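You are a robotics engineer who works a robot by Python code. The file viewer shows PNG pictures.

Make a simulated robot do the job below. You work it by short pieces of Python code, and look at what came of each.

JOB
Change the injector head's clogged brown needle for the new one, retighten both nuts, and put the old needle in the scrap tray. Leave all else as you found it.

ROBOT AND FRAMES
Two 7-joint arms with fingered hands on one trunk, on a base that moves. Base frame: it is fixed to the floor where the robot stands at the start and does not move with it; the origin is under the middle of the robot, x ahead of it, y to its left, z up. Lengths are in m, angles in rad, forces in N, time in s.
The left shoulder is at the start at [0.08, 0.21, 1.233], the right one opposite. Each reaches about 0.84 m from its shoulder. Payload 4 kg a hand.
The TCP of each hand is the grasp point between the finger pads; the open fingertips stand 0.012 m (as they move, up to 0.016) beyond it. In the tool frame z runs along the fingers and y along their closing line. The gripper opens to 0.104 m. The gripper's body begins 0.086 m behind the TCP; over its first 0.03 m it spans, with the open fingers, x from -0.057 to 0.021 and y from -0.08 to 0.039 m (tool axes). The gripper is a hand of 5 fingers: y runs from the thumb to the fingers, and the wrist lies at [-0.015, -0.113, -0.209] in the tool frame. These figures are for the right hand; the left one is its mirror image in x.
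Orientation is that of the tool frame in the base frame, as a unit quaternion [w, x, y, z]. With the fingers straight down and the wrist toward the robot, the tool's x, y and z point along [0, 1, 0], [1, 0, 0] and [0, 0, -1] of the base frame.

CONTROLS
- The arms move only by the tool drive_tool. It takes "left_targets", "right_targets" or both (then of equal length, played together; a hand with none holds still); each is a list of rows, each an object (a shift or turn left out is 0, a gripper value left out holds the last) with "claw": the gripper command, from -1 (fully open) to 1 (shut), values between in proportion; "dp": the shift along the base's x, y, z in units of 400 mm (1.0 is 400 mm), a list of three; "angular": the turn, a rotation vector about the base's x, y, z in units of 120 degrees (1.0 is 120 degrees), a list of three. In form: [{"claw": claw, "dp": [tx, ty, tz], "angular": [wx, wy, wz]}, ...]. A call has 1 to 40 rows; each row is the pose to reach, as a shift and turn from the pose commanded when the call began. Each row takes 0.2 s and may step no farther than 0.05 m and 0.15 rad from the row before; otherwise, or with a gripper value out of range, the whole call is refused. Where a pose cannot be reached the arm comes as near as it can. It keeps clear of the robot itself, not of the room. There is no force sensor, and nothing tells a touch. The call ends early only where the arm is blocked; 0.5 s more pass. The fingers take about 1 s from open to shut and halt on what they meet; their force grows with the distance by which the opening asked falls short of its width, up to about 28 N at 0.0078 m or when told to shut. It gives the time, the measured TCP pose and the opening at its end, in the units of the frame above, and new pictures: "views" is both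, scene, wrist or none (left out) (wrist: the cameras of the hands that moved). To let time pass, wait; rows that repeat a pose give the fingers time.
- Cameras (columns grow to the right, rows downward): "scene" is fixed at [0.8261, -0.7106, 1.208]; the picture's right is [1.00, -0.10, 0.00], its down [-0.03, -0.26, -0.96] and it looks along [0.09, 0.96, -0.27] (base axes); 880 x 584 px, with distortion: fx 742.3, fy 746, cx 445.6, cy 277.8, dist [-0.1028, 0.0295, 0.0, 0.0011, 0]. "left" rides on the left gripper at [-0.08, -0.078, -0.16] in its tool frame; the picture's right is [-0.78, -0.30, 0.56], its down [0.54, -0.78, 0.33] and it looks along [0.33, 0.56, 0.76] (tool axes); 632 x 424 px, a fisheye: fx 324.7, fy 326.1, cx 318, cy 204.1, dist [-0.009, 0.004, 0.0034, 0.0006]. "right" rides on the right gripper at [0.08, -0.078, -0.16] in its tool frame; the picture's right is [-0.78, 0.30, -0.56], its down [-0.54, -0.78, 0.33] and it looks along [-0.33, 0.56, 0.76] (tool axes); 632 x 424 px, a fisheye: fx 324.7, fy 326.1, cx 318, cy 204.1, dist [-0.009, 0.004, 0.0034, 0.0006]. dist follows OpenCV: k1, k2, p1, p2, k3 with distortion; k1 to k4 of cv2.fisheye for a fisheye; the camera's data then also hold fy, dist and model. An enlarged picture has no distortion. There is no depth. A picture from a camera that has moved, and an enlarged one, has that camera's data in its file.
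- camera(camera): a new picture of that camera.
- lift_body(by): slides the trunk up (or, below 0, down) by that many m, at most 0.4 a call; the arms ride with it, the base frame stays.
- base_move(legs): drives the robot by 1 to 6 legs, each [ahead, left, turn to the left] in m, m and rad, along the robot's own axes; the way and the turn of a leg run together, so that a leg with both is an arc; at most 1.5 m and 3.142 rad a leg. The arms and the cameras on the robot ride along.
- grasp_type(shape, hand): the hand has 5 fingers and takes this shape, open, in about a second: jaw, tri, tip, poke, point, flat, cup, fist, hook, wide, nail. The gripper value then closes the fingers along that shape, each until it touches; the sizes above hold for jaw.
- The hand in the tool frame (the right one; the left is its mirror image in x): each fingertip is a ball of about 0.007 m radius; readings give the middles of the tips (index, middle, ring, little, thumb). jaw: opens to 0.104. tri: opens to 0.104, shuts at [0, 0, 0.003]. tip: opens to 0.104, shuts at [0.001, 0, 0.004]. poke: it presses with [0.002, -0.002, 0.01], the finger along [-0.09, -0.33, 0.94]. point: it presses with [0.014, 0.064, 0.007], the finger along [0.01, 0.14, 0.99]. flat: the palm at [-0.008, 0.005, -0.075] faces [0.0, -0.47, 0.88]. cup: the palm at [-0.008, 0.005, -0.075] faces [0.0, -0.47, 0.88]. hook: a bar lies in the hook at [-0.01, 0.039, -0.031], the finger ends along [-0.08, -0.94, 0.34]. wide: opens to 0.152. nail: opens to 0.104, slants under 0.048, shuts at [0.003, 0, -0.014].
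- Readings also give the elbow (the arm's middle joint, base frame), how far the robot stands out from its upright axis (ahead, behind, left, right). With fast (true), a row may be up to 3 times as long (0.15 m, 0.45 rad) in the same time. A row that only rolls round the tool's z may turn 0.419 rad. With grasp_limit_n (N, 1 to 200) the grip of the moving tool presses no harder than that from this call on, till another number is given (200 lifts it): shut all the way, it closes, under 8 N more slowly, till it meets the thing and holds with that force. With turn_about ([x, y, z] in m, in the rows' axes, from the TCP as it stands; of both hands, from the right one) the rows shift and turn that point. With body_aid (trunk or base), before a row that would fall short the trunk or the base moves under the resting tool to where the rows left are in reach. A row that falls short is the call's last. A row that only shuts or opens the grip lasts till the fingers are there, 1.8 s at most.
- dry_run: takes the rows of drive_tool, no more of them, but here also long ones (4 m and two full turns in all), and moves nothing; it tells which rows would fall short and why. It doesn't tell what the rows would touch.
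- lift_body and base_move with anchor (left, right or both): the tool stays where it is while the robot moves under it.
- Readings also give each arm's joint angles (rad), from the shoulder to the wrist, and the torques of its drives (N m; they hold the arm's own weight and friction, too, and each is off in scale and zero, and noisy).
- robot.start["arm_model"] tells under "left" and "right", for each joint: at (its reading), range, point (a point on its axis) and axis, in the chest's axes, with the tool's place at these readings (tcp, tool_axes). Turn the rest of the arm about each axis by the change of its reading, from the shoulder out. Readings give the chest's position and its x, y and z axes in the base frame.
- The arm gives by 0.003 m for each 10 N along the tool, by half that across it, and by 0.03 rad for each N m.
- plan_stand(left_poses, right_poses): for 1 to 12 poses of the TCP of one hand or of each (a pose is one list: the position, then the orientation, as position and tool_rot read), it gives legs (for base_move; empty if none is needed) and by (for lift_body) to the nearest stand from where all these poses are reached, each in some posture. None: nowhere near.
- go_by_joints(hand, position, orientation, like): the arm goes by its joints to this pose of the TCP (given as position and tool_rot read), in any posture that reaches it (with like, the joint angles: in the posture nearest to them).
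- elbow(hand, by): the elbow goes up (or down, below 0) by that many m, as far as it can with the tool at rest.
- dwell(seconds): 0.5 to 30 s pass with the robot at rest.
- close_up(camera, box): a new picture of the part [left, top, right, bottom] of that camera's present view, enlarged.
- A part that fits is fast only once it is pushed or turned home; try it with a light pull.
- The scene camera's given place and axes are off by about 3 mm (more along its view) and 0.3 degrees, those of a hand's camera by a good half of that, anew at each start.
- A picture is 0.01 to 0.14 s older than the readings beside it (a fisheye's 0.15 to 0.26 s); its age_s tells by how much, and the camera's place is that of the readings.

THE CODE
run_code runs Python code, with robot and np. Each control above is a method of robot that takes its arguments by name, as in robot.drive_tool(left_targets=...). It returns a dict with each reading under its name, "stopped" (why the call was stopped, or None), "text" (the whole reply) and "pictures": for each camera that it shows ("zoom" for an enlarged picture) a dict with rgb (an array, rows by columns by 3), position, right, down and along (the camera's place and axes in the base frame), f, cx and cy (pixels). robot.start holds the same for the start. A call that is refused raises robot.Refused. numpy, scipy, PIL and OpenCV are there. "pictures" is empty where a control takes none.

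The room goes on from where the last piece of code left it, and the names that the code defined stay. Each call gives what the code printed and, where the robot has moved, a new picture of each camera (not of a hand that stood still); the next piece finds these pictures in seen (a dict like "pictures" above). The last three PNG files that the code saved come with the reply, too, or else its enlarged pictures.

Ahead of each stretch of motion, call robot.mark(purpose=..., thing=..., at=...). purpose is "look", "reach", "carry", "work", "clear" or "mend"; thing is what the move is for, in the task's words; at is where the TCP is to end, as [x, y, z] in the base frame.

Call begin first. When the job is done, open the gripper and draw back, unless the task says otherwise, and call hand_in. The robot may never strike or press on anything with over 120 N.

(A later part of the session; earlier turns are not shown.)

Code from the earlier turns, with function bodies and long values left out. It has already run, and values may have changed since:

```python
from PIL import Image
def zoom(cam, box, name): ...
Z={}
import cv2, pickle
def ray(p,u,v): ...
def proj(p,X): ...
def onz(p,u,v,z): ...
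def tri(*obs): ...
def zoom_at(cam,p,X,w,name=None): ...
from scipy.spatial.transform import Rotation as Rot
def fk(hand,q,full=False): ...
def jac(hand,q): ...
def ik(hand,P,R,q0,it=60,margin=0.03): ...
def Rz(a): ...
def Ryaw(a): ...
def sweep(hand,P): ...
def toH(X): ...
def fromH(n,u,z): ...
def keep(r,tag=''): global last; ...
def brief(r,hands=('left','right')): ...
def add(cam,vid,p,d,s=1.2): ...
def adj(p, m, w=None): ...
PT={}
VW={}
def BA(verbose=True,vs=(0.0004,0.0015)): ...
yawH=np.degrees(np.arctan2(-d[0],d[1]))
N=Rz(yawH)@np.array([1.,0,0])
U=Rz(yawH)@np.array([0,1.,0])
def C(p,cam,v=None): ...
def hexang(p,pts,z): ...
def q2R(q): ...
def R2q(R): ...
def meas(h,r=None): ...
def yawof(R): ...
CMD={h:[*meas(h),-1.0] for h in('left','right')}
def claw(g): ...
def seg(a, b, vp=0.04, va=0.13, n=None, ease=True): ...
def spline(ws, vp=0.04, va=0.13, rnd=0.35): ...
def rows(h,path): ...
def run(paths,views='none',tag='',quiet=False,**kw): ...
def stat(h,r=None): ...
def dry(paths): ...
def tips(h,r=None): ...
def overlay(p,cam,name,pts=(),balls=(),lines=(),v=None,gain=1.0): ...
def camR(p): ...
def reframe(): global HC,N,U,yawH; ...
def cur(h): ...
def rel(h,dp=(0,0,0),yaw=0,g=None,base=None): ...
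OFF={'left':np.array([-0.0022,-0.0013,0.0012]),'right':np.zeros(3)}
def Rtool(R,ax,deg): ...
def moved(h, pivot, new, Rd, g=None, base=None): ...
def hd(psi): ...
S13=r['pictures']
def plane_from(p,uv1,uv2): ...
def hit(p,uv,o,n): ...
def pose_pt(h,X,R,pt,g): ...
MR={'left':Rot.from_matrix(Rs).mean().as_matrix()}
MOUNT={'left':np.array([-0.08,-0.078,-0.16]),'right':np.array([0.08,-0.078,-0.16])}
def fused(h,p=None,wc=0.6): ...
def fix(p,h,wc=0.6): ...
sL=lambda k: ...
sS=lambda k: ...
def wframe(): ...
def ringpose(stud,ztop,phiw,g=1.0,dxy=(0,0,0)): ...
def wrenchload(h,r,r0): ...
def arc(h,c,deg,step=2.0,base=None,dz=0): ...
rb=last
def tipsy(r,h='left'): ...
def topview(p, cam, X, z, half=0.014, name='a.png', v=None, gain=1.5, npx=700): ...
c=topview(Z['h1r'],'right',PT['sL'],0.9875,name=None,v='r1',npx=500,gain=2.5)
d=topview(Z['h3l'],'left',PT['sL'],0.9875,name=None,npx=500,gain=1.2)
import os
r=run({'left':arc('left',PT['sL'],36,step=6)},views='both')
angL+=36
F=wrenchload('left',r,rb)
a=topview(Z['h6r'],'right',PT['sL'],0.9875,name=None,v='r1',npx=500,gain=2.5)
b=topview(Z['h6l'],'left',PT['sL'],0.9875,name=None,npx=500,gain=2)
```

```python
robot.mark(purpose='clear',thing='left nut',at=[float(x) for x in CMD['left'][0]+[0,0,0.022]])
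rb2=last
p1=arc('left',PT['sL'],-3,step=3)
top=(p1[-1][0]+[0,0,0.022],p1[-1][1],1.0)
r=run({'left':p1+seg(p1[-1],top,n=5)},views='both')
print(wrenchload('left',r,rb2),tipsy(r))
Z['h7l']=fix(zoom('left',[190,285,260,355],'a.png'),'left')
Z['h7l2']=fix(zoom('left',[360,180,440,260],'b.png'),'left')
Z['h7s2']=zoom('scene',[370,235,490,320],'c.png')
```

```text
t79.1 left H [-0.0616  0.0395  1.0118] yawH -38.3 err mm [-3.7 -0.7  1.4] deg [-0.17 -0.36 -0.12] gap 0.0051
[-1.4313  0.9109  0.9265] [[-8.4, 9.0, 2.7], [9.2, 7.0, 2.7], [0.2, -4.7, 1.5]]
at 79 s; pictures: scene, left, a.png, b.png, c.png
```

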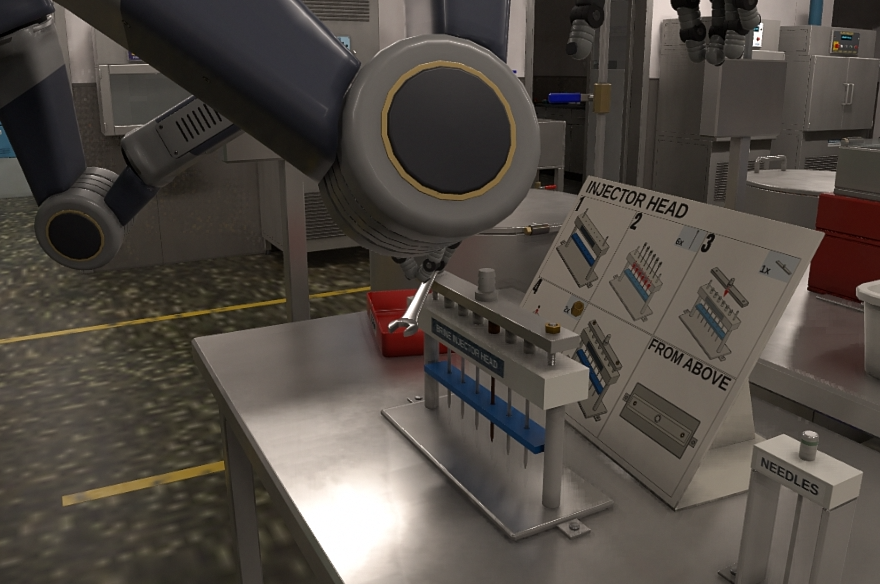

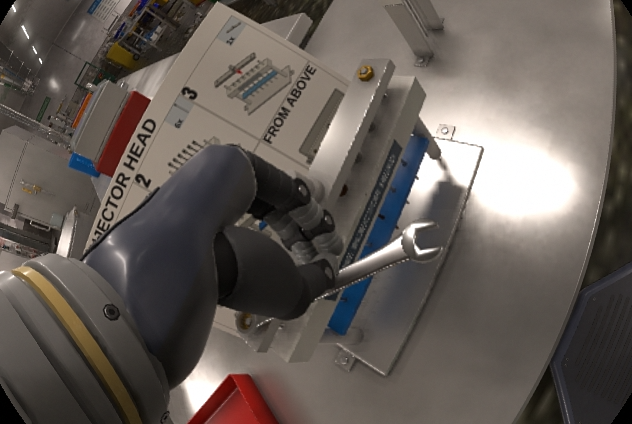

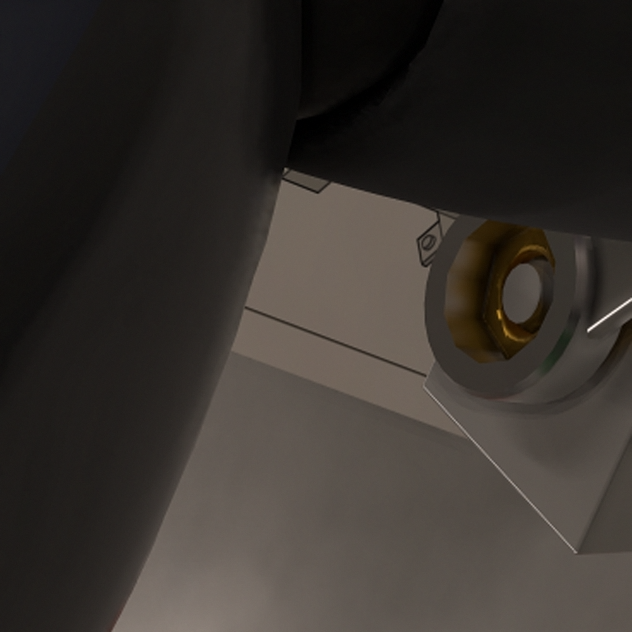

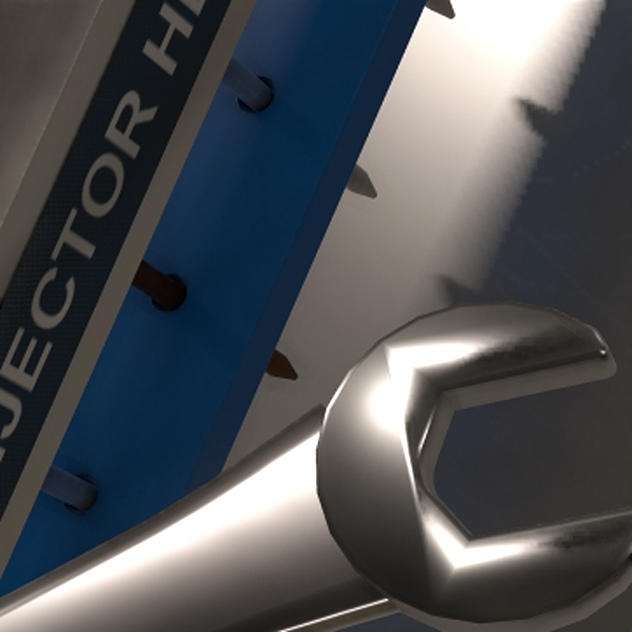

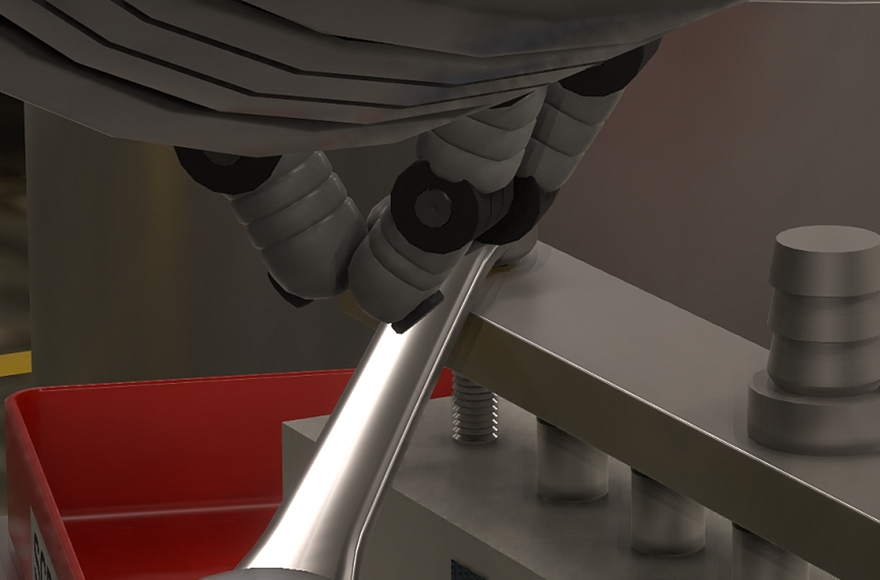

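```python
Z['h7l3']=fix(zoom('left',[225,302,265,342],'a.png'),'left')
Z['h7s3']=zoom('scene',[375,295,445,345],'b.png')
Z['h7l4']=fix(zoom('left',[230,200,460,420],'c.png'),'left')
print(robot.camera(camera='scene')['time'] if False else last['time'])
```

```text
79.1
at 79 s; pictures: a.png, b.png, c.png
```

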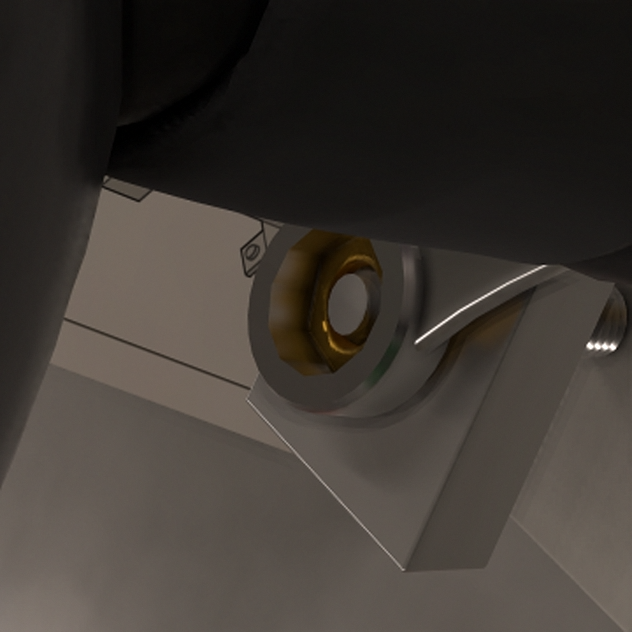

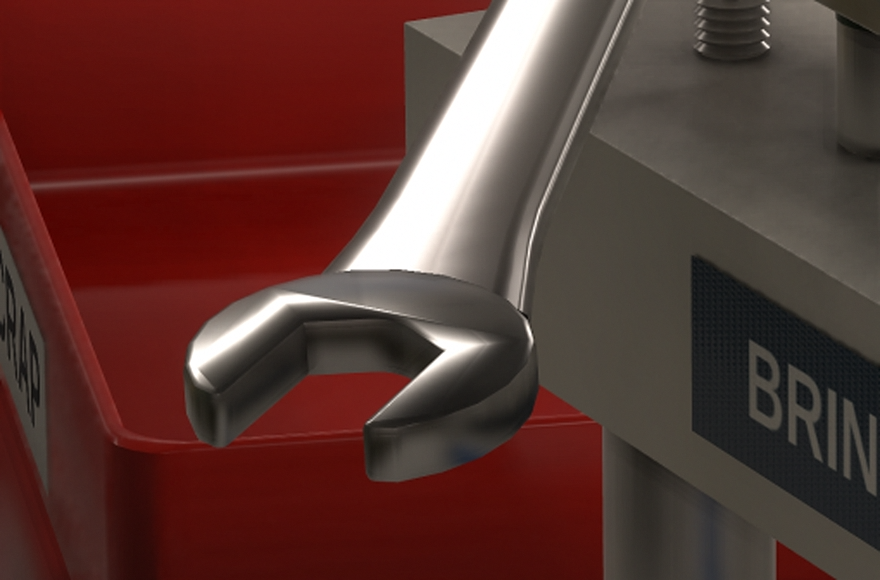

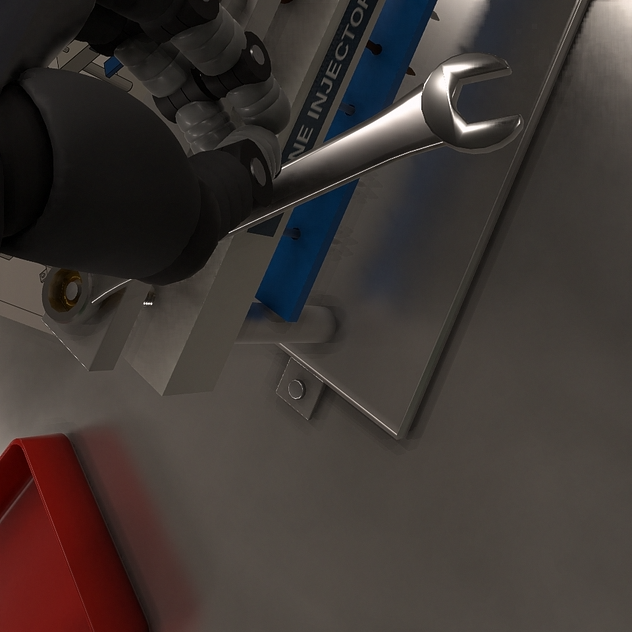

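```python
Z['h7l5']=fix(zoom('left',[385,205,460,280],'a.png'),'left')
add('left','l23',Z['h7l3'],dict(sL=(346,305),barBL=(248,399),barFL=(404,570)),2)
add('left','l23',Z['h7l4'],dict(boltL=(295,389),blkFL=(164,394),plFL=(399,434)),1.5)
BA(False,vs=(0.0008,0.0015)); reframe(); print(VW['l23']*1000)
L=lambda k,v: C(Z[k],'left',v)
for nm,a,b in [('tipA',(521,116),(212,392)),('tipB',(509,62),(367,426)),('ntA',(468,127),(304,321)),('ntB',(460,81),(445,352))]:
    X,e=tri((L('h7l4','l23'),*a),(sS('h7s3'),*b)); print(nm,toH(X),e)
print('ring top if on axis',[ (z,toH(onz(L('h7l3','l23'),327,297,z))) for z in (0.990,0.991,0.992,0.993,0.994)])
```

```text
[-0.2241  0.2871  0.2482 -0.0573 -0.3203  0.4005]
tipA [-0.1091  0.0008  0.9659] [0.0001, 0.0001]
tipB [-0.1006 -0.0125  0.9658] [0.0006, 0.0006]
ntA [-0.097   0.0091  0.9676] [0.0002, 0.0002]
ntB [-0.0892 -0.0026  0.9671] [0.0001, 0.0001]
ring top if on axis [(0.99, array([0.0016, 0.1152, 0.99  ])), (0.991, array([0.0006, 0.1146, 0.991 ])), (0.992, array([-0.0004,  0.1141,  0.992 ])), (0.993, array([-0.0015,  0.1136,  0.993 ])), (0.994, array([-0.0025,  0.113 ,  0.994 ]))]
at 79 s; pictures: a.png
```

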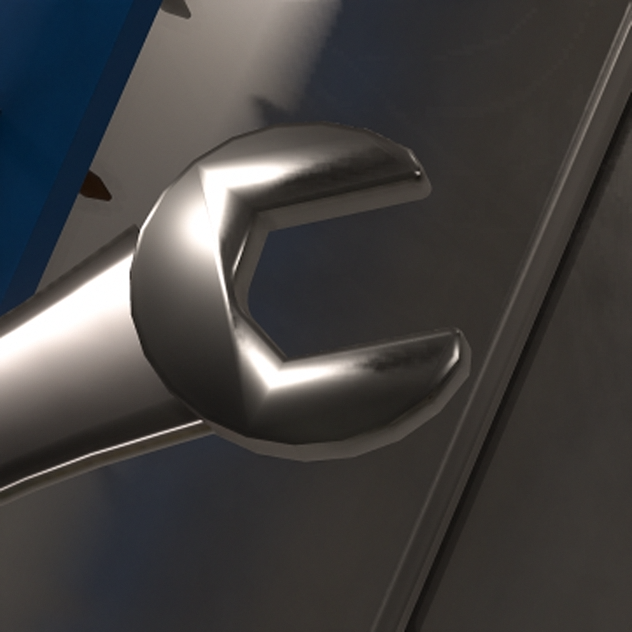

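```python
WM=dict(ring=(0,0,-0.0045),tipA=(-0.158,-0.0117,-0.003),tipB=(-0.1618,0.002,-0.003),ntA=(-0.1445,-0.0077,-0.003))  # x toward ring, z down
def kabsch(A,B):
    A=np.array(A,float);B=np.array(B,float); ca,cb=A.mean(0),B.mean(0)
    R,_=Rot.align_vectors(B-cb,A-ca); R=R.as_matrix(); return cb-R@ca,R
pts=dict(ring=fromH(0,0.1145,0.9918),tipA=fromH(-0.1091,0.0008,0.9659),tipB=fromH(-0.1006,-0.0125,0.9658),ntA=fromH(-0.097,0.0091,0.9676))
O,RW=kabsch([WM[k] for k in pts],[pts[k] for k in pts])
print(toH(O),yawof(RW)-yawH,np.degrees(np.arcsin(RW[2,:2])),[np.round((O+RW@WM[k]-pts[k])*1000,1) for k in pts])
xw=RW[:,0]; yw=np.cross([0,0,-1.],xw); yw/=np.linalg.norm(yw); RW0=np.array([xw,yw,np.cross(xw,yw)]).T
Pf,Rf=adj(Z['h7l3'],VW['l23'])['position'],camR(adj(Z['h7l3'],VW['l23']))@MR['left'].T; Pf=Pf-Rf@MOUNT['left']
print('true-cmd',(Pf-CMD['left'][0])*1000,np.degrees(Rot.from_matrix(Rf@CMD['left'][1].T).as_rotvec()))
SG=0.089
g=pose_pt('left',O-SG*xw,RW0,np.array([0,-0.0005,0.0033]),claw(0.022))
print(toH(g[0]),toH(CMD['left'][0]))
```

```text
[-0.      0.1141  0.9872] -39.88284259120753 [8.6617 3.1123] [array([-0.3, -0.9, -0.2]), array([ 0.5,  0.1, -0.2]), array([-0.4,  1.5,  0.1]), array([ 0.2, -0.6,  0.3])]
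true-cmd [-2.7536 -0.4586  0.891 ] [-0.0508 -0.1157 -0.0554]
[-0.0533  0.0455  0.9759] [-0.058   0.0389  1.0104]
at 79 s; pictures: none, as the robot has not moved
```

```python
q=L('h7l4','l23'); nz=RW0[:,2]
e1=hit(q,(300,160),O-0.001*nz,nz); e2=hit(q,(318,192),O+0.000*nz,nz)
for e in (e1,e2): print(RW0.T@(e-O))
overlay(Z['h7l4'],'left','a.png',lines=[[O-0.00225*nz-s*xw+yy*yw for s in (0.02,0.135)] for yy in (-0.0068,0,0.0068)],v='l23',gain=1.5)
```

```text
[-0.0931  0.0056 -0.001 ]
[-0.0948 -0.006   0.    ]
at 79 s; pictures: a.png
```

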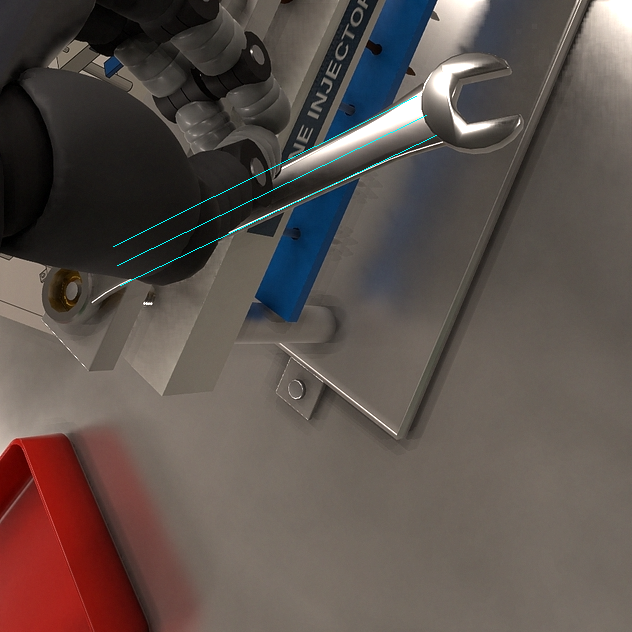

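```python
robot.mark(purpose='mend',thing='wrench',at=[float(x) for x in g[0]])
up=(g[0]-0.022*RW0[:,2],g[1],g[2])
path=seg(cur('left'),up,n=3)+[up]+seg(up,g,n=4)+[g]
r=run({'left':path},views='both',grasp_limit_n=12)
print(tipsy(r))
Z['h8l']=fix(zoom('left',[270,160,460,350],'b.png'),'left')
Z['h8s']=zoom('scene',[370,255,480,340],'c.png')
Pf,Rf=Z['h8l']['tool']; print(Rf.T@(O-SG*xw-Pf))
```

```text
t81.2 left H [-0.0565  0.0469  0.9771] yawH -39.4 err mm [-3.5  0.1  1.2] deg [-0.37  0.1   0.05] gap 0.0209
[[-8.0, 17.4, 4.0], [8.9, 18.5, 3.8], [-0.3, -18.9, 2.3]]
[-0.0004  0.0002  0.0035]
at 81 s; pictures: scene, left, b.png, c.png
```

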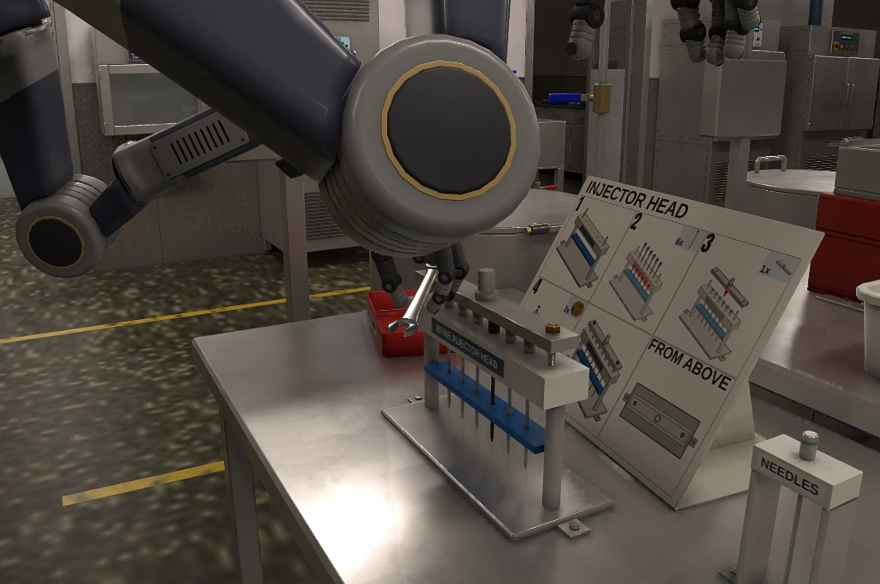

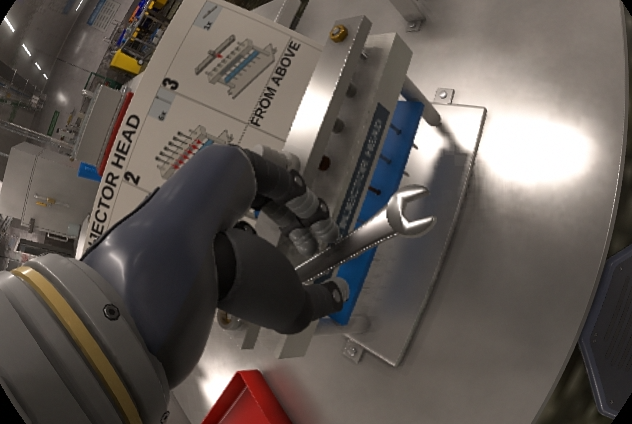

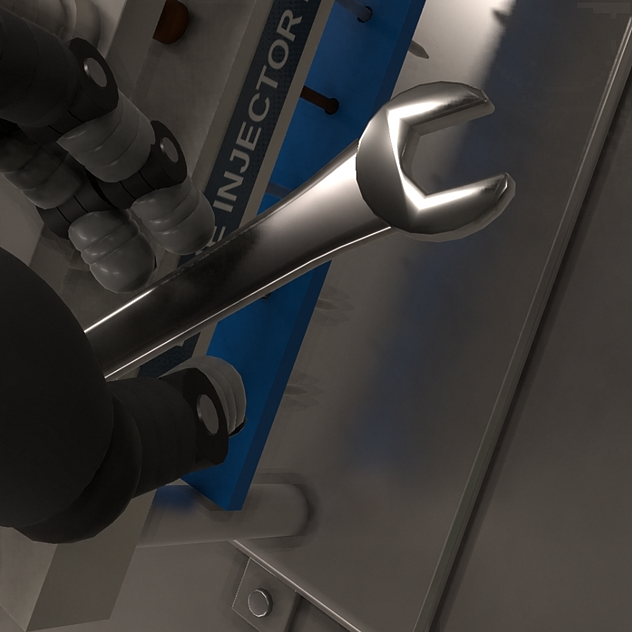

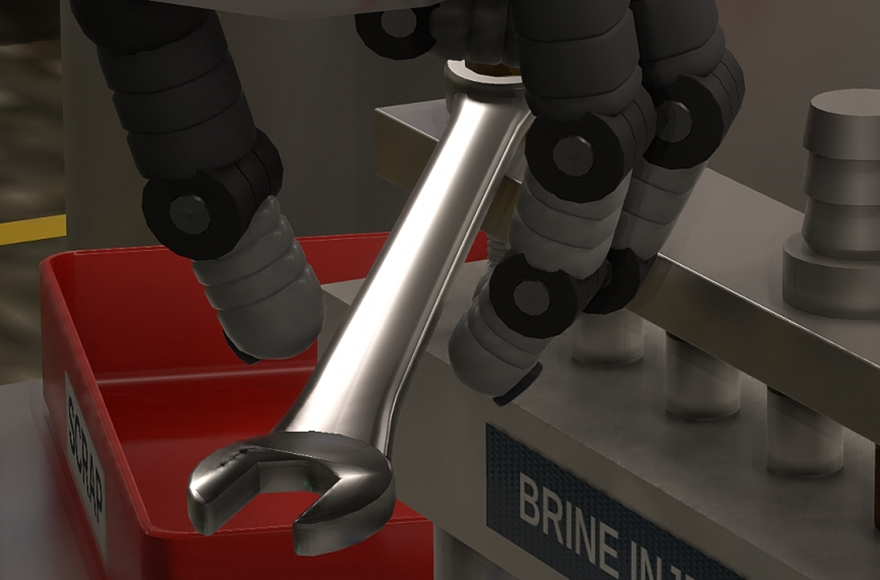

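```python
a=rel('left',g=1.0)
r=run({'left':[a,a]},grasp_limit_n=12); print(tipsy(r))
ax=np.cross(xw,[0,0,1.]); ax/=np.linalg.norm(ax)
Rd=Rot.from_rotvec(-np.radians(8.66)*ax).as_matrix(); print(Rd@xw)
b=moved('left',O,O-[0,0,0.001],Rd)
r=run({'left':seg(cur('left'),b,n=4)},views='both'); print(tipsy(r))
Z['h9l']=fix(zoom('left',[195,290,255,350],'a.png'),'left')
Z['h9l2']=fix(zoom('left',[270,160,460,350],'b.png'),'left')
Z['h9s']=zoom('scene',[370,245,480,330],'c.png')
```

```text
t82.5 left H [-0.0566  0.047   0.9772] yawH -39.4 err mm [-3.6  0.2  1.3] deg [-0.36  0.11 -0.04] gap 0.0084
[[-9.1, 11.9, 3.5], [9.0, 12.2, 3.4], [0.5, -11.7, 2.7]]
[0.2898 0.9571 0.    ]
t83.8 left H [-0.0566  0.0461  0.9891] yawH -39.6 err mm [-3.1 -0.3  0.7] deg [ 0.02  0.16 -0.15] gap 0.0082
[[-9.1, 11.9, 3.5], [8.9, 10.9, 3.6], [0.5, -11.7, 2.7]]
at 84 s; pictures: scene, left, a.png, b.png, c.png
```

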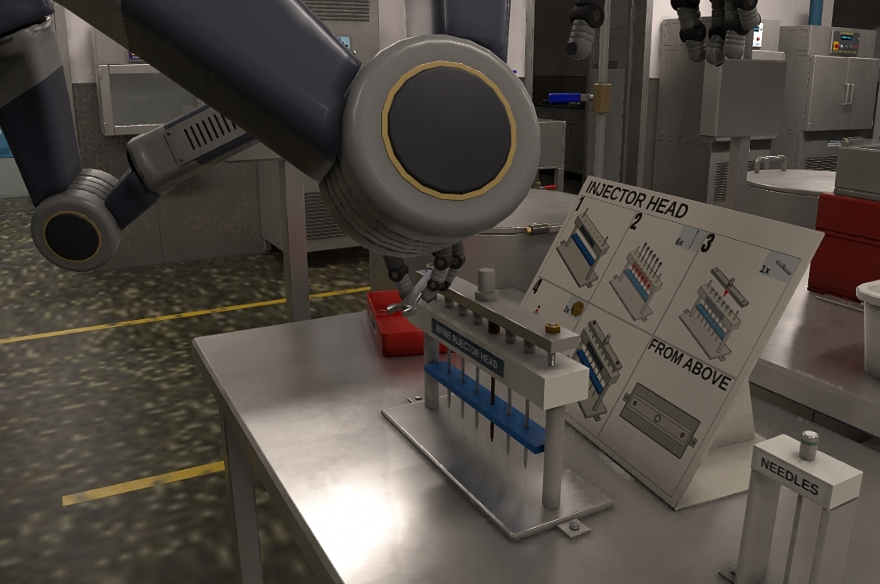

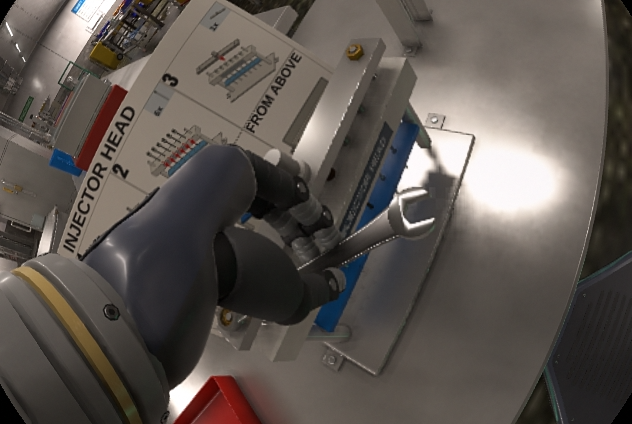

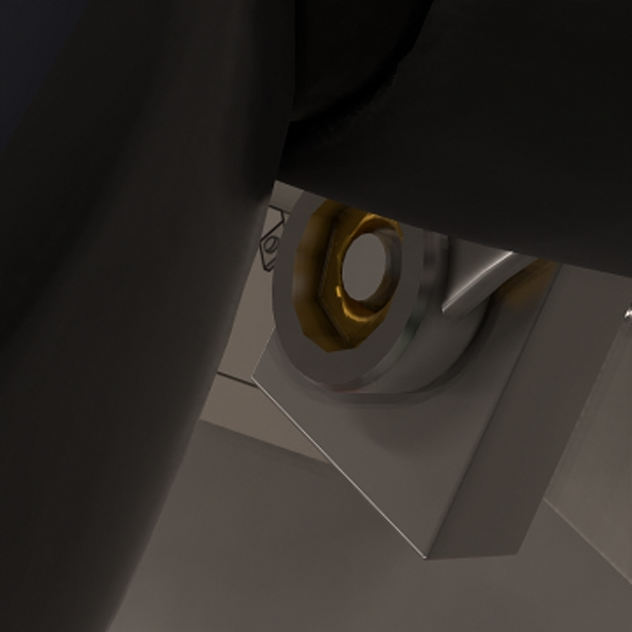

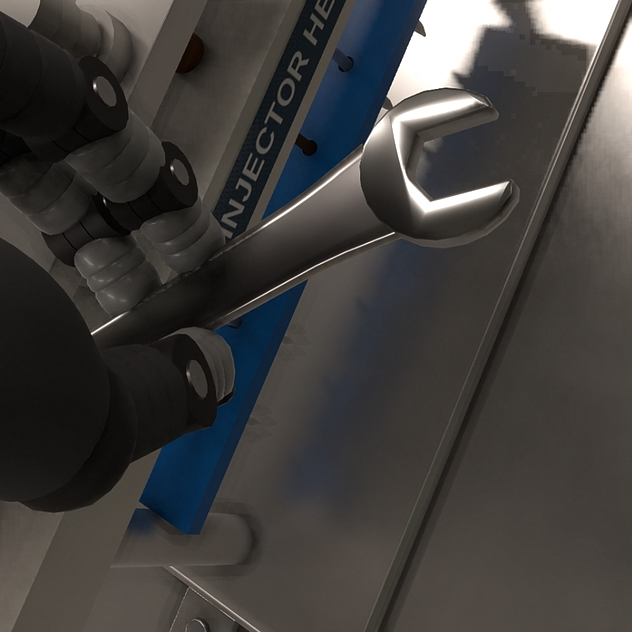

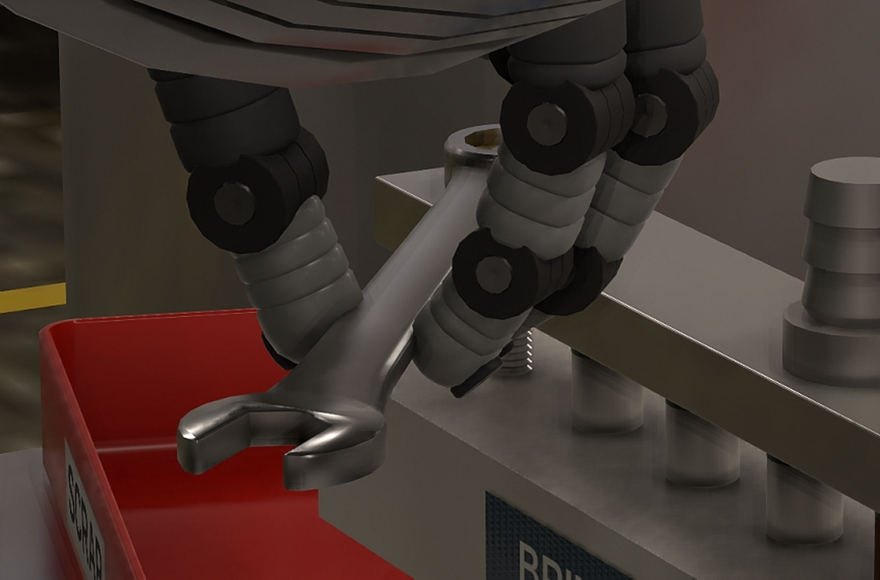

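```python
robot.mark(purpose='clear',thing='left nut',at=[float(x) for x in CMD['left'][0]+[0,0,0.02]])
rb2=last
r=run({'left':seg(cur('left'),rel('left',[0,0,0.004]),n=2)},views='both'); print(tipsy(r),wrenchload('left',r,rb2))
Z['h10l']=fix(zoom('left',[195,290,255,350],'a.png'),'left')
Z['h10s']=zoom('scene',[370,245,480,330],'c.png')
```

```text
t85.1 left H [-0.0582  0.0453  0.9934] yawH -39.6 err mm [-4.3 -1.6  1. ] deg [ 0.02  0.16 -0.15] gap 0.0084
[[-9.1, 11.9, 3.5], [8.9, 10.9, 3.6], [0.5, -11.7, 2.7]] [-0.5045  1.83    0.5083]
at 85 s; pictures: scene, left, a.png, c.png
```

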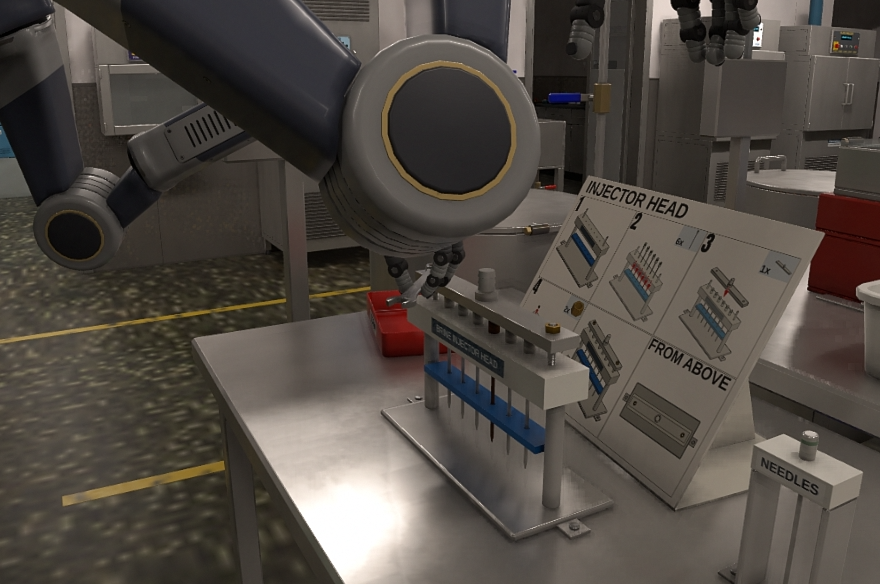

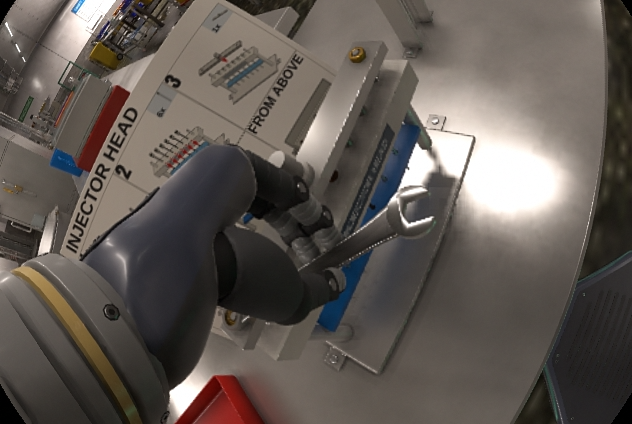

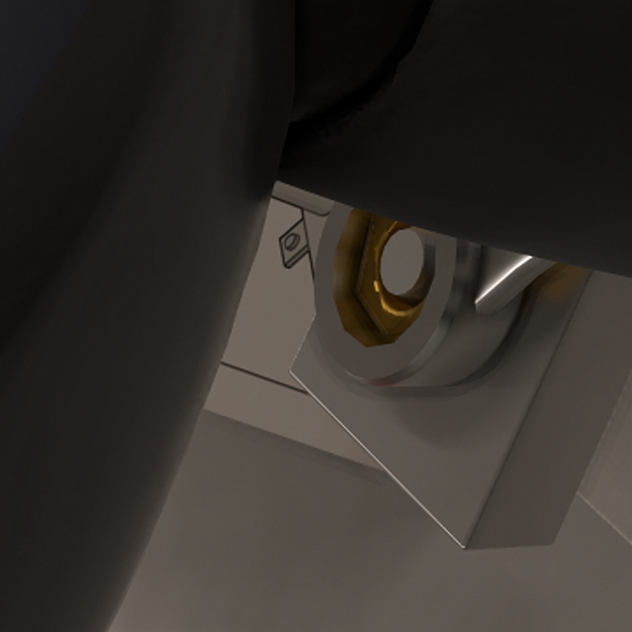

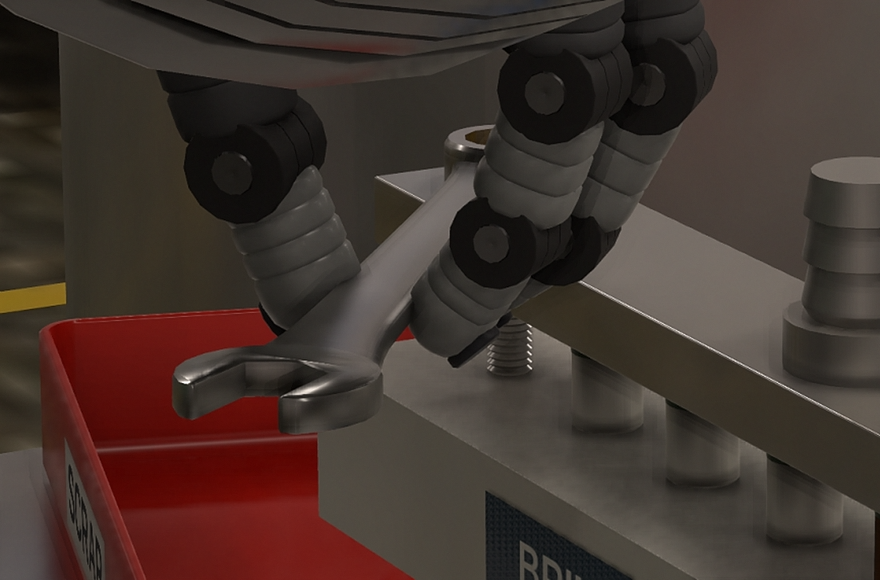

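```python
P0,R0c,_=CMD['left']; gpt=P0+OFF['left']+R0c@np.array([0,0,0.0033])
xh=R0c[:,0]; yh=R0c[:,1]
def rolled(deg,dx=0,dy=0,dz=0):
    Rd=Rot.from_rotvec(np.radians(deg)*np.cross(xh,[0,0,1.])).as_matrix()
    return moved('left',gpt,gpt+dx*xh+dy*yh+[0,0,dz],Rd,base=(P0,R0c,1.0))
print(rolled(10)[1][:,0])
path=[rolled(4),rolled(8),rolled(10,0.001),rolled(10,0.001),rolled(10,-0.001),rolled(10,-0.001),rolled(10)]
r=run({'left':path},views='both'); print(tipsy(r))
Z['h11l']=fix(zoom('left',[195,290,255,350],'a.png'),'left')
Z['h11s']=zoom('scene',[370,245,480,330],'c.png')
```

```text
[0.2854 0.9426 0.1737]
t86.9 left H [-0.0574  0.0459  0.9931] yawH -39.6 err mm [-3.7 -0.1  0.8] deg [-0.38  0.16 -0.22] gap 0.0079
[[-9.1, 11.9, 3.5], [8.9, 10.9, 3.6], [0.5, -11.7, 2.7]]
at 87 s; pictures: scene, left, a.png, c.png
```

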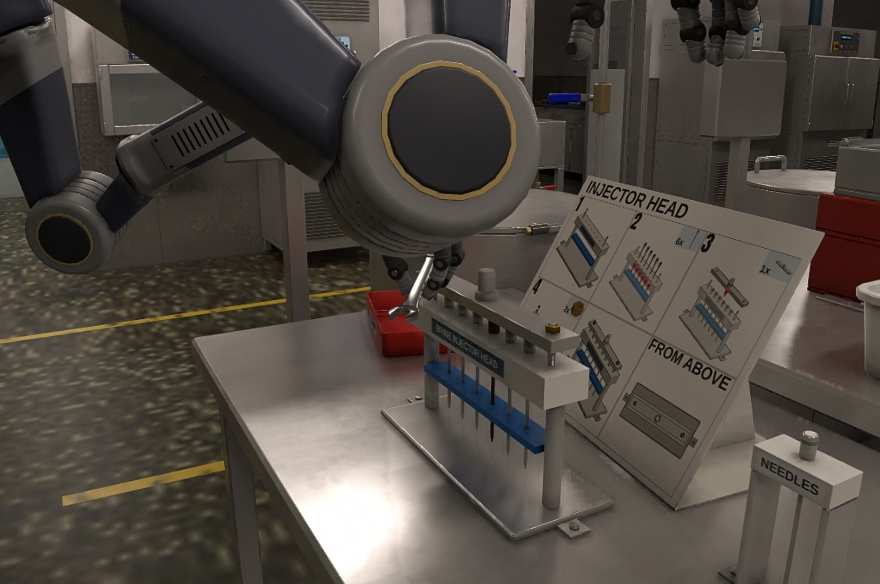

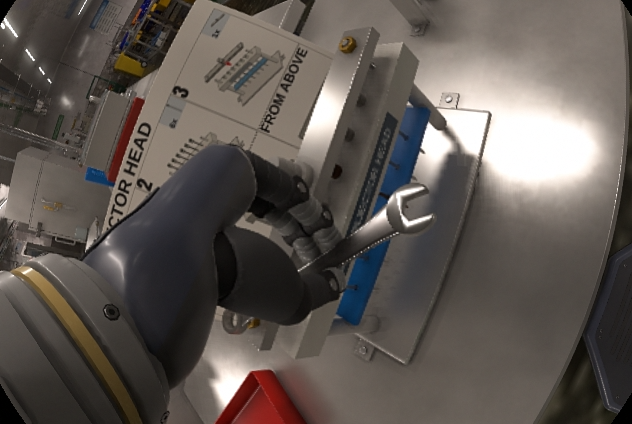

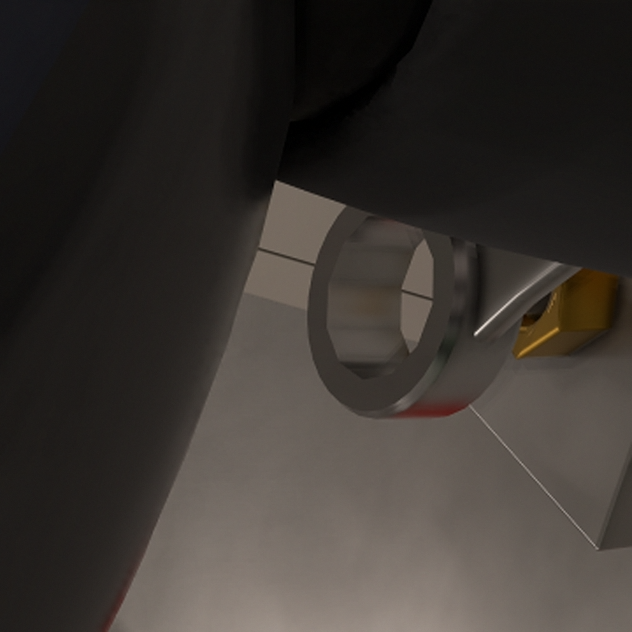

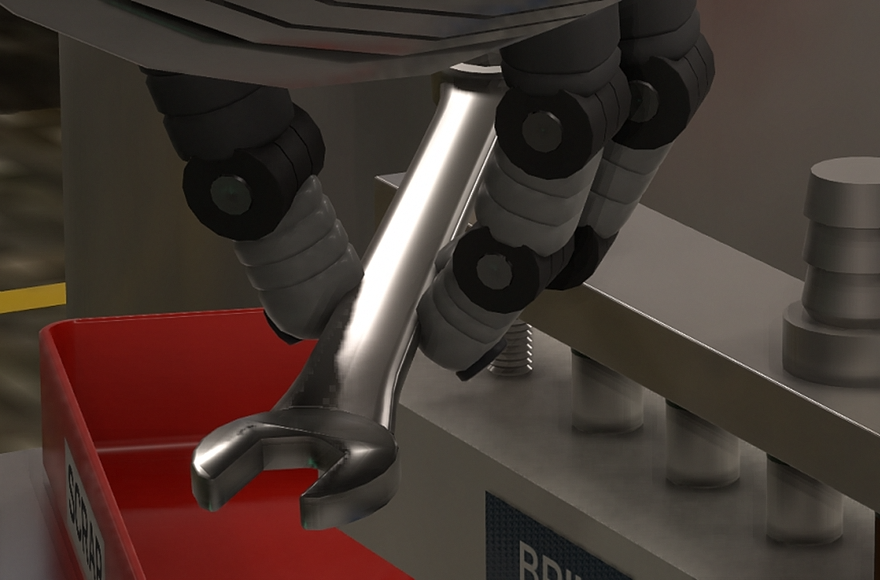

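```python
Z['h11l2']=fix(zoom('left',[375,175,445,245],'b.png'),'left')
Pf,Rf=Z['h11l']['tool']
o,d=ray(sL('h11l'),379,297)
for t in np.arange(0.24,0.27,0.003): X=o+t*d; print(Rf.T@(X-Pf),proj(sS('h11s'),X))
```

```text
[ 0.0849 -0.0048 -0.0024] [475.3036  35.2361]
[ 0.087  -0.0039 -0.0004] [483.7218  41.4915]
[ 0.089  -0.003   0.0015] [492.0912  47.7108]
[ 0.0911 -0.002   0.0035] [500.4124  53.8941]
[ 0.0932 -0.0011  0.0055] [508.6858  60.0419]
[ 0.0952 -0.0002  0.0075] [516.9117  66.1544]
[0.0973 0.0007 0.0094] [525.0905  72.232 ]
[0.0994 0.0017 0.0114] [533.2228  78.2749]
[0.1014 0.0026 0.0134] [541.3087  84.2835]
[0.1035 0.0035 0.0153] [549.3489  90.258 ]
[0.1055 0.0044 0.0173] [557.3436  96.1987]
at 87 s; pictures: b.png
```

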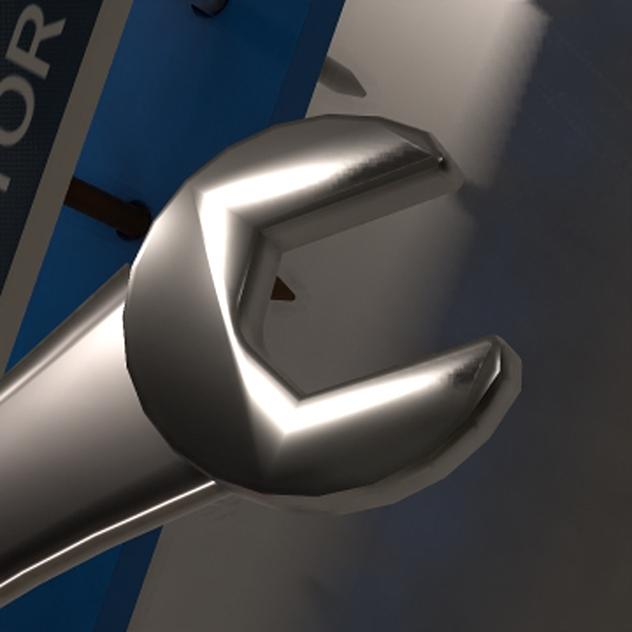

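```python
RING_T=np.array([0.0887,-0.003,0.0016]); WX=np.array([1,-0.03,0.031]); WX/=np.linalg.norm(WX); WROLL=0.0
end=ringpose(PT['sR'],1.005,90)
w1=ringpose(fromH(-0.03,0.07,0),1.018,128)
w2=ringpose(fromH(-0.035,-0.04,0),1.018,100)
w3=ringpose(PT['sR'],1.016,90)
path=spline([cur('left'),w1,w2,w3,end],vp=0.03,va=0.11,rnd=0.5)
for p in path: print(toH(p[0]+OFF['left']+p[1]@RING_T),toH(p[0]))
r=robot.dry_run(left_targets=rows('left',path)); print(r['text'])
```

```text
[-0.0053  0.1106  1.0082] [-0.0578  0.0421  0.9944]
[-0.0122  0.099   1.0111] [-0.0695  0.034   1.0007]
[-0.0221  0.082   1.0151] [-0.0855  0.0228  1.0093]
[-0.028   0.0632  1.0174] [-0.0969  0.0105  1.0145]
[-0.0295  0.04    1.018 ] [-0.1036 -0.0048  1.0158]
[-0.0301  0.0155  1.018 ] [-0.1087 -0.0207  1.0158]
[-0.0317 -0.0096  1.018 ] [-0.1137 -0.0366  1.0158]
[-0.0312 -0.0361  1.0179] [-0.1156 -0.0542  1.0156]
[-0.0229 -0.0646  1.0173] [-0.1085 -0.0753  1.0151]
[-0.0089 -0.0953  1.0151] [-0.0951 -0.0997  1.0128]
[-0.0012 -0.1124  1.0092] [-0.0874 -0.1133  1.007 ]
[ 0.    -0.115  1.005] [-0.0862 -0.1153  1.0028]
every row is in reach
left fingertips at the last pose, as now bent (base frame): [[0.902, -0.139, 0.999], [0.919, -0.132, 1.0], [0.926, -0.113, 1.069], [0.937, -0.107, 1.075], [0.902, -0.114, 1.001]]
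at 87 s; pictures: scene
```

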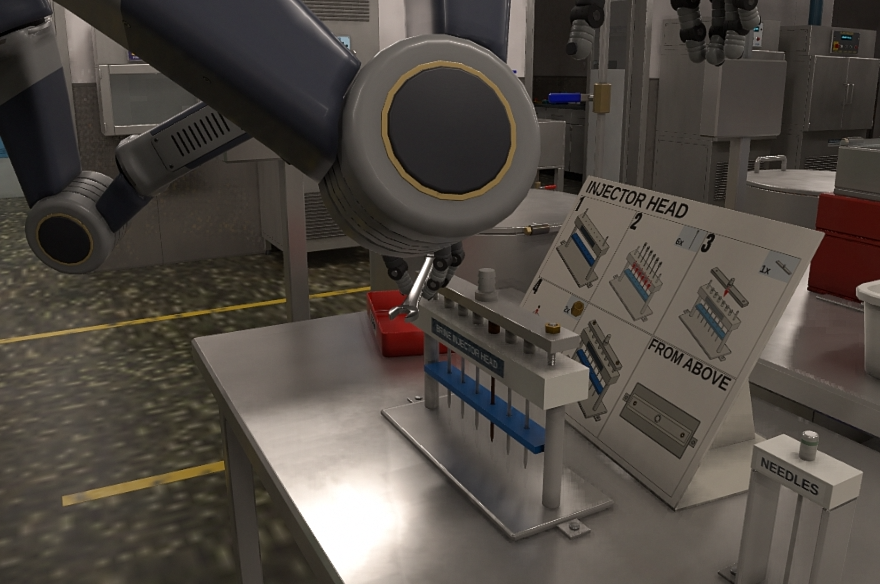

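```python
robot.mark(purpose='carry',thing='wrench onto the right nut',at=[float(x) for x in end[0]-[0,0,0.014]])
r=run({'left':path},views='both'); print(tipsy(r),r['left_joint angles'],r['left_elbow'])
Z['k1s']=zoom_at('scene',r['pictures']['scene'],PT['sR']+[0,0,0.006],65,'a.png')
Z['k1l']=fix(zoom('left',[200,290,260,350],'b.png'),'left')
Z['k1r']=zoom_at('right',S13['right'],PT['sR']+[0,0,0.006],50,'c.png')
```

```text
t89.8 left H [-0.0886 -0.115   1.0042] yawH -91.5 err mm [-2.3 -0.6  1.4] deg [-0.06  0.12  0.25] gap 0.0084
[[-9.1, 11.9, 3.5], [9.1, 10.3, 3.9], [-0.4, -12.5, 2.6]] [0.002, 0.763, -0.852, 1.344, 0.967, -1.34, -0.71] [0.6253, 0.1281, 1.1152]
at 90 s; pictures: scene, left, a.png, b.png, c.png
```

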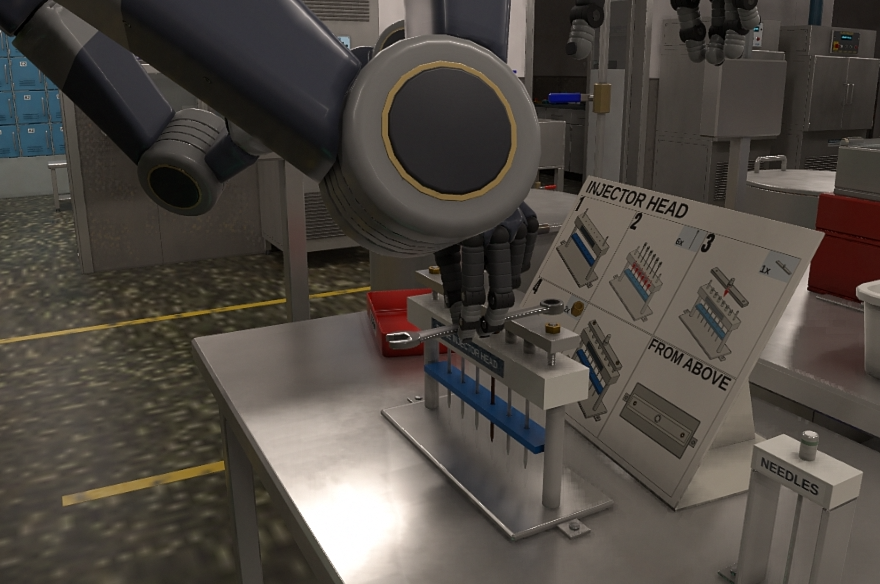

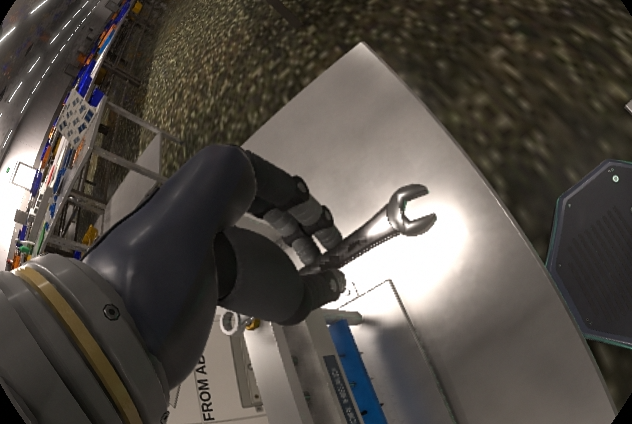

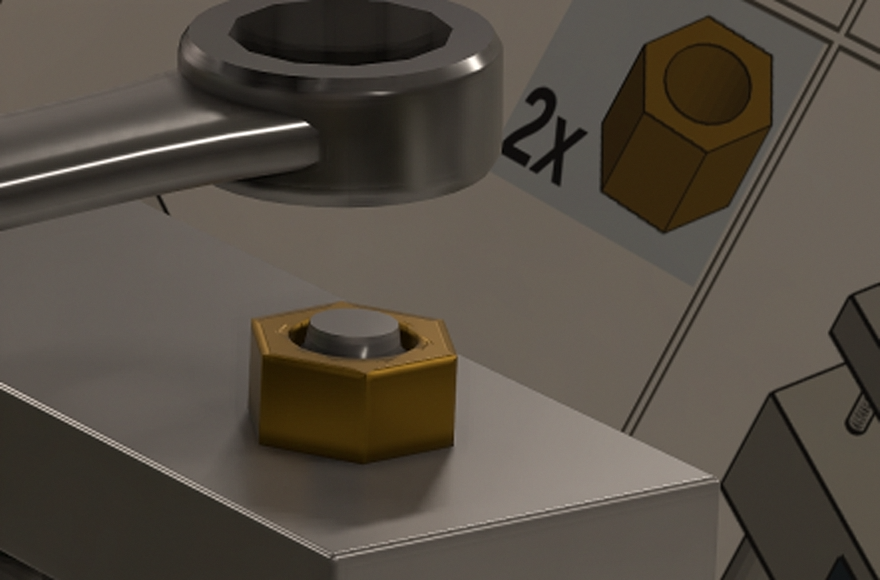

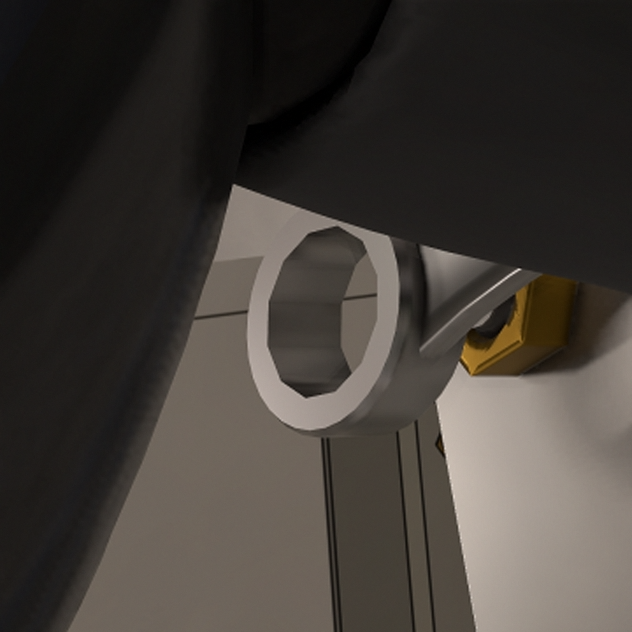

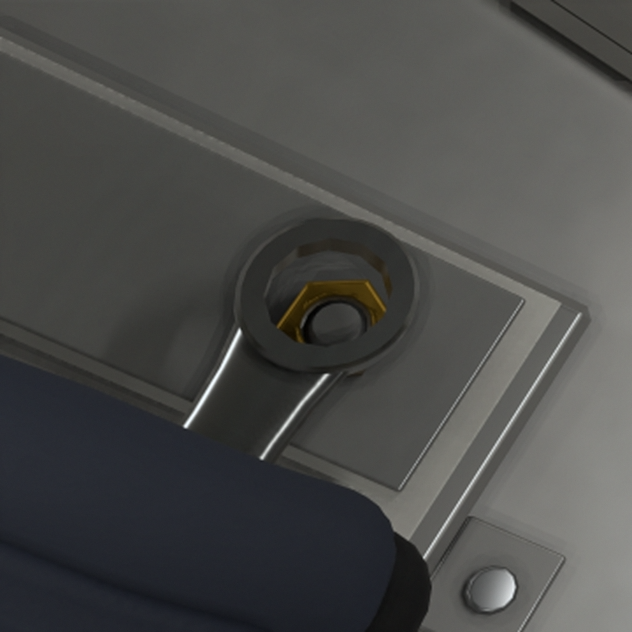

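```python
def reltri(ref,*obs):
    A=np.zeros((3,3)); b=np.zeros(3); rs=[]
    for p,uvr,uv in obs:
        o,dr=ray(p,*uvr); _,d=ray(p,*uv)
        o=o+((ref-o)-((ref-o)@dr)*dr)   # shift the camera so the reference fits
        rs.append((o,d)); M=np.eye(3)-np.outer(d,d); A+=M; b+=M@o
    X=np.linalg.solve(A,b)
    return X,[round(float(np.linalg.norm(np.cross(X-o,d))*1000),2) for o,d in rs]
X,e=reltri(PT['sR'],(sS('k1s'),(353,323),(341,30)),(C(Z['k1r'],'right','r1'),(337,323),(327,291)))
print(toH(X)-toH(PT['sR']),X,e, 'left cam:',proj(sL('k1l'),X),proj(sL('k1l'),PT['sR']))
Pf,Rf=Z['k1l']['tool']; print(Rf.T@(X-Pf))
h=(onz(C(Z['k1r'],'right','r1'),186,427,X[2]-0.003)+onz(C(Z['k1r'],'right','r1'),262,458,X[2]-0.003))/2-onz(C(Z['k1r'],'right','r1'),327,291,X[2]); print('phiw',np.degrees(np.arctan2(-h[0],h[1]))-yawH)
```

```text
[-0.0004  0.0024  0.0201] [ 0.9873 -0.0887  1.0079] [0.24, 0.24] left cam: [322.0046 320.7078] [476.7422 302.6653]
[ 0.0886 -0.0052 -0.001 ]
phiw 90.77401569644975
at 90 s; pictures: none, as the robot has not moved
```

```python
OFF['left']=0.5*OFF['left']+0.5*(Pf-CMD['left'][0]); print(OFF['left'])
RING_T=CMD['left'][1].T@(X-CMD['left'][0]-OFF['left']); print(RING_T)
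WX=np.array([1,-0.05,0.003]); WX/=np.linalg.norm(WX)
a=ringpose(PT['sR'],1.000,90); b=ringpose(PT['sR'],0.9905,90)
path=seg(cur('left'),a,n=2)+[a]+seg(a,b,n=3)
r=run({'left':path},views='both'); print(tipsy(r))
Z['k2s']=zoom_at('scene',r['pictures']['scene'],PT['sR']+[0,0,0.002],65,'a.png')
Z['k2l']=fix(zoom('left',[200,290,260,350],'b.png'),'left')
Z['k2r']=zoom_at('right',S13['right'],PT['sR']+[0,0,0.006],50,'c.png')
```

```text
[-0.0024 -0.001   0.0013]
[ 0.0884 -0.0054 -0.0011]
t91.2 left H [-0.0888 -0.116   0.989 ] yawH -92.8 err mm [-2.6 -1.1  1.1] deg [-0.09  0.27  0.11] gap 0.0085
[[-9.1, 11.9, 3.5], [9.4, 10.3, 2.9], [-0.4, -12.5, 2.6]]
at 91 s; pictures: scene, left, a.png, b.png, c.png
```

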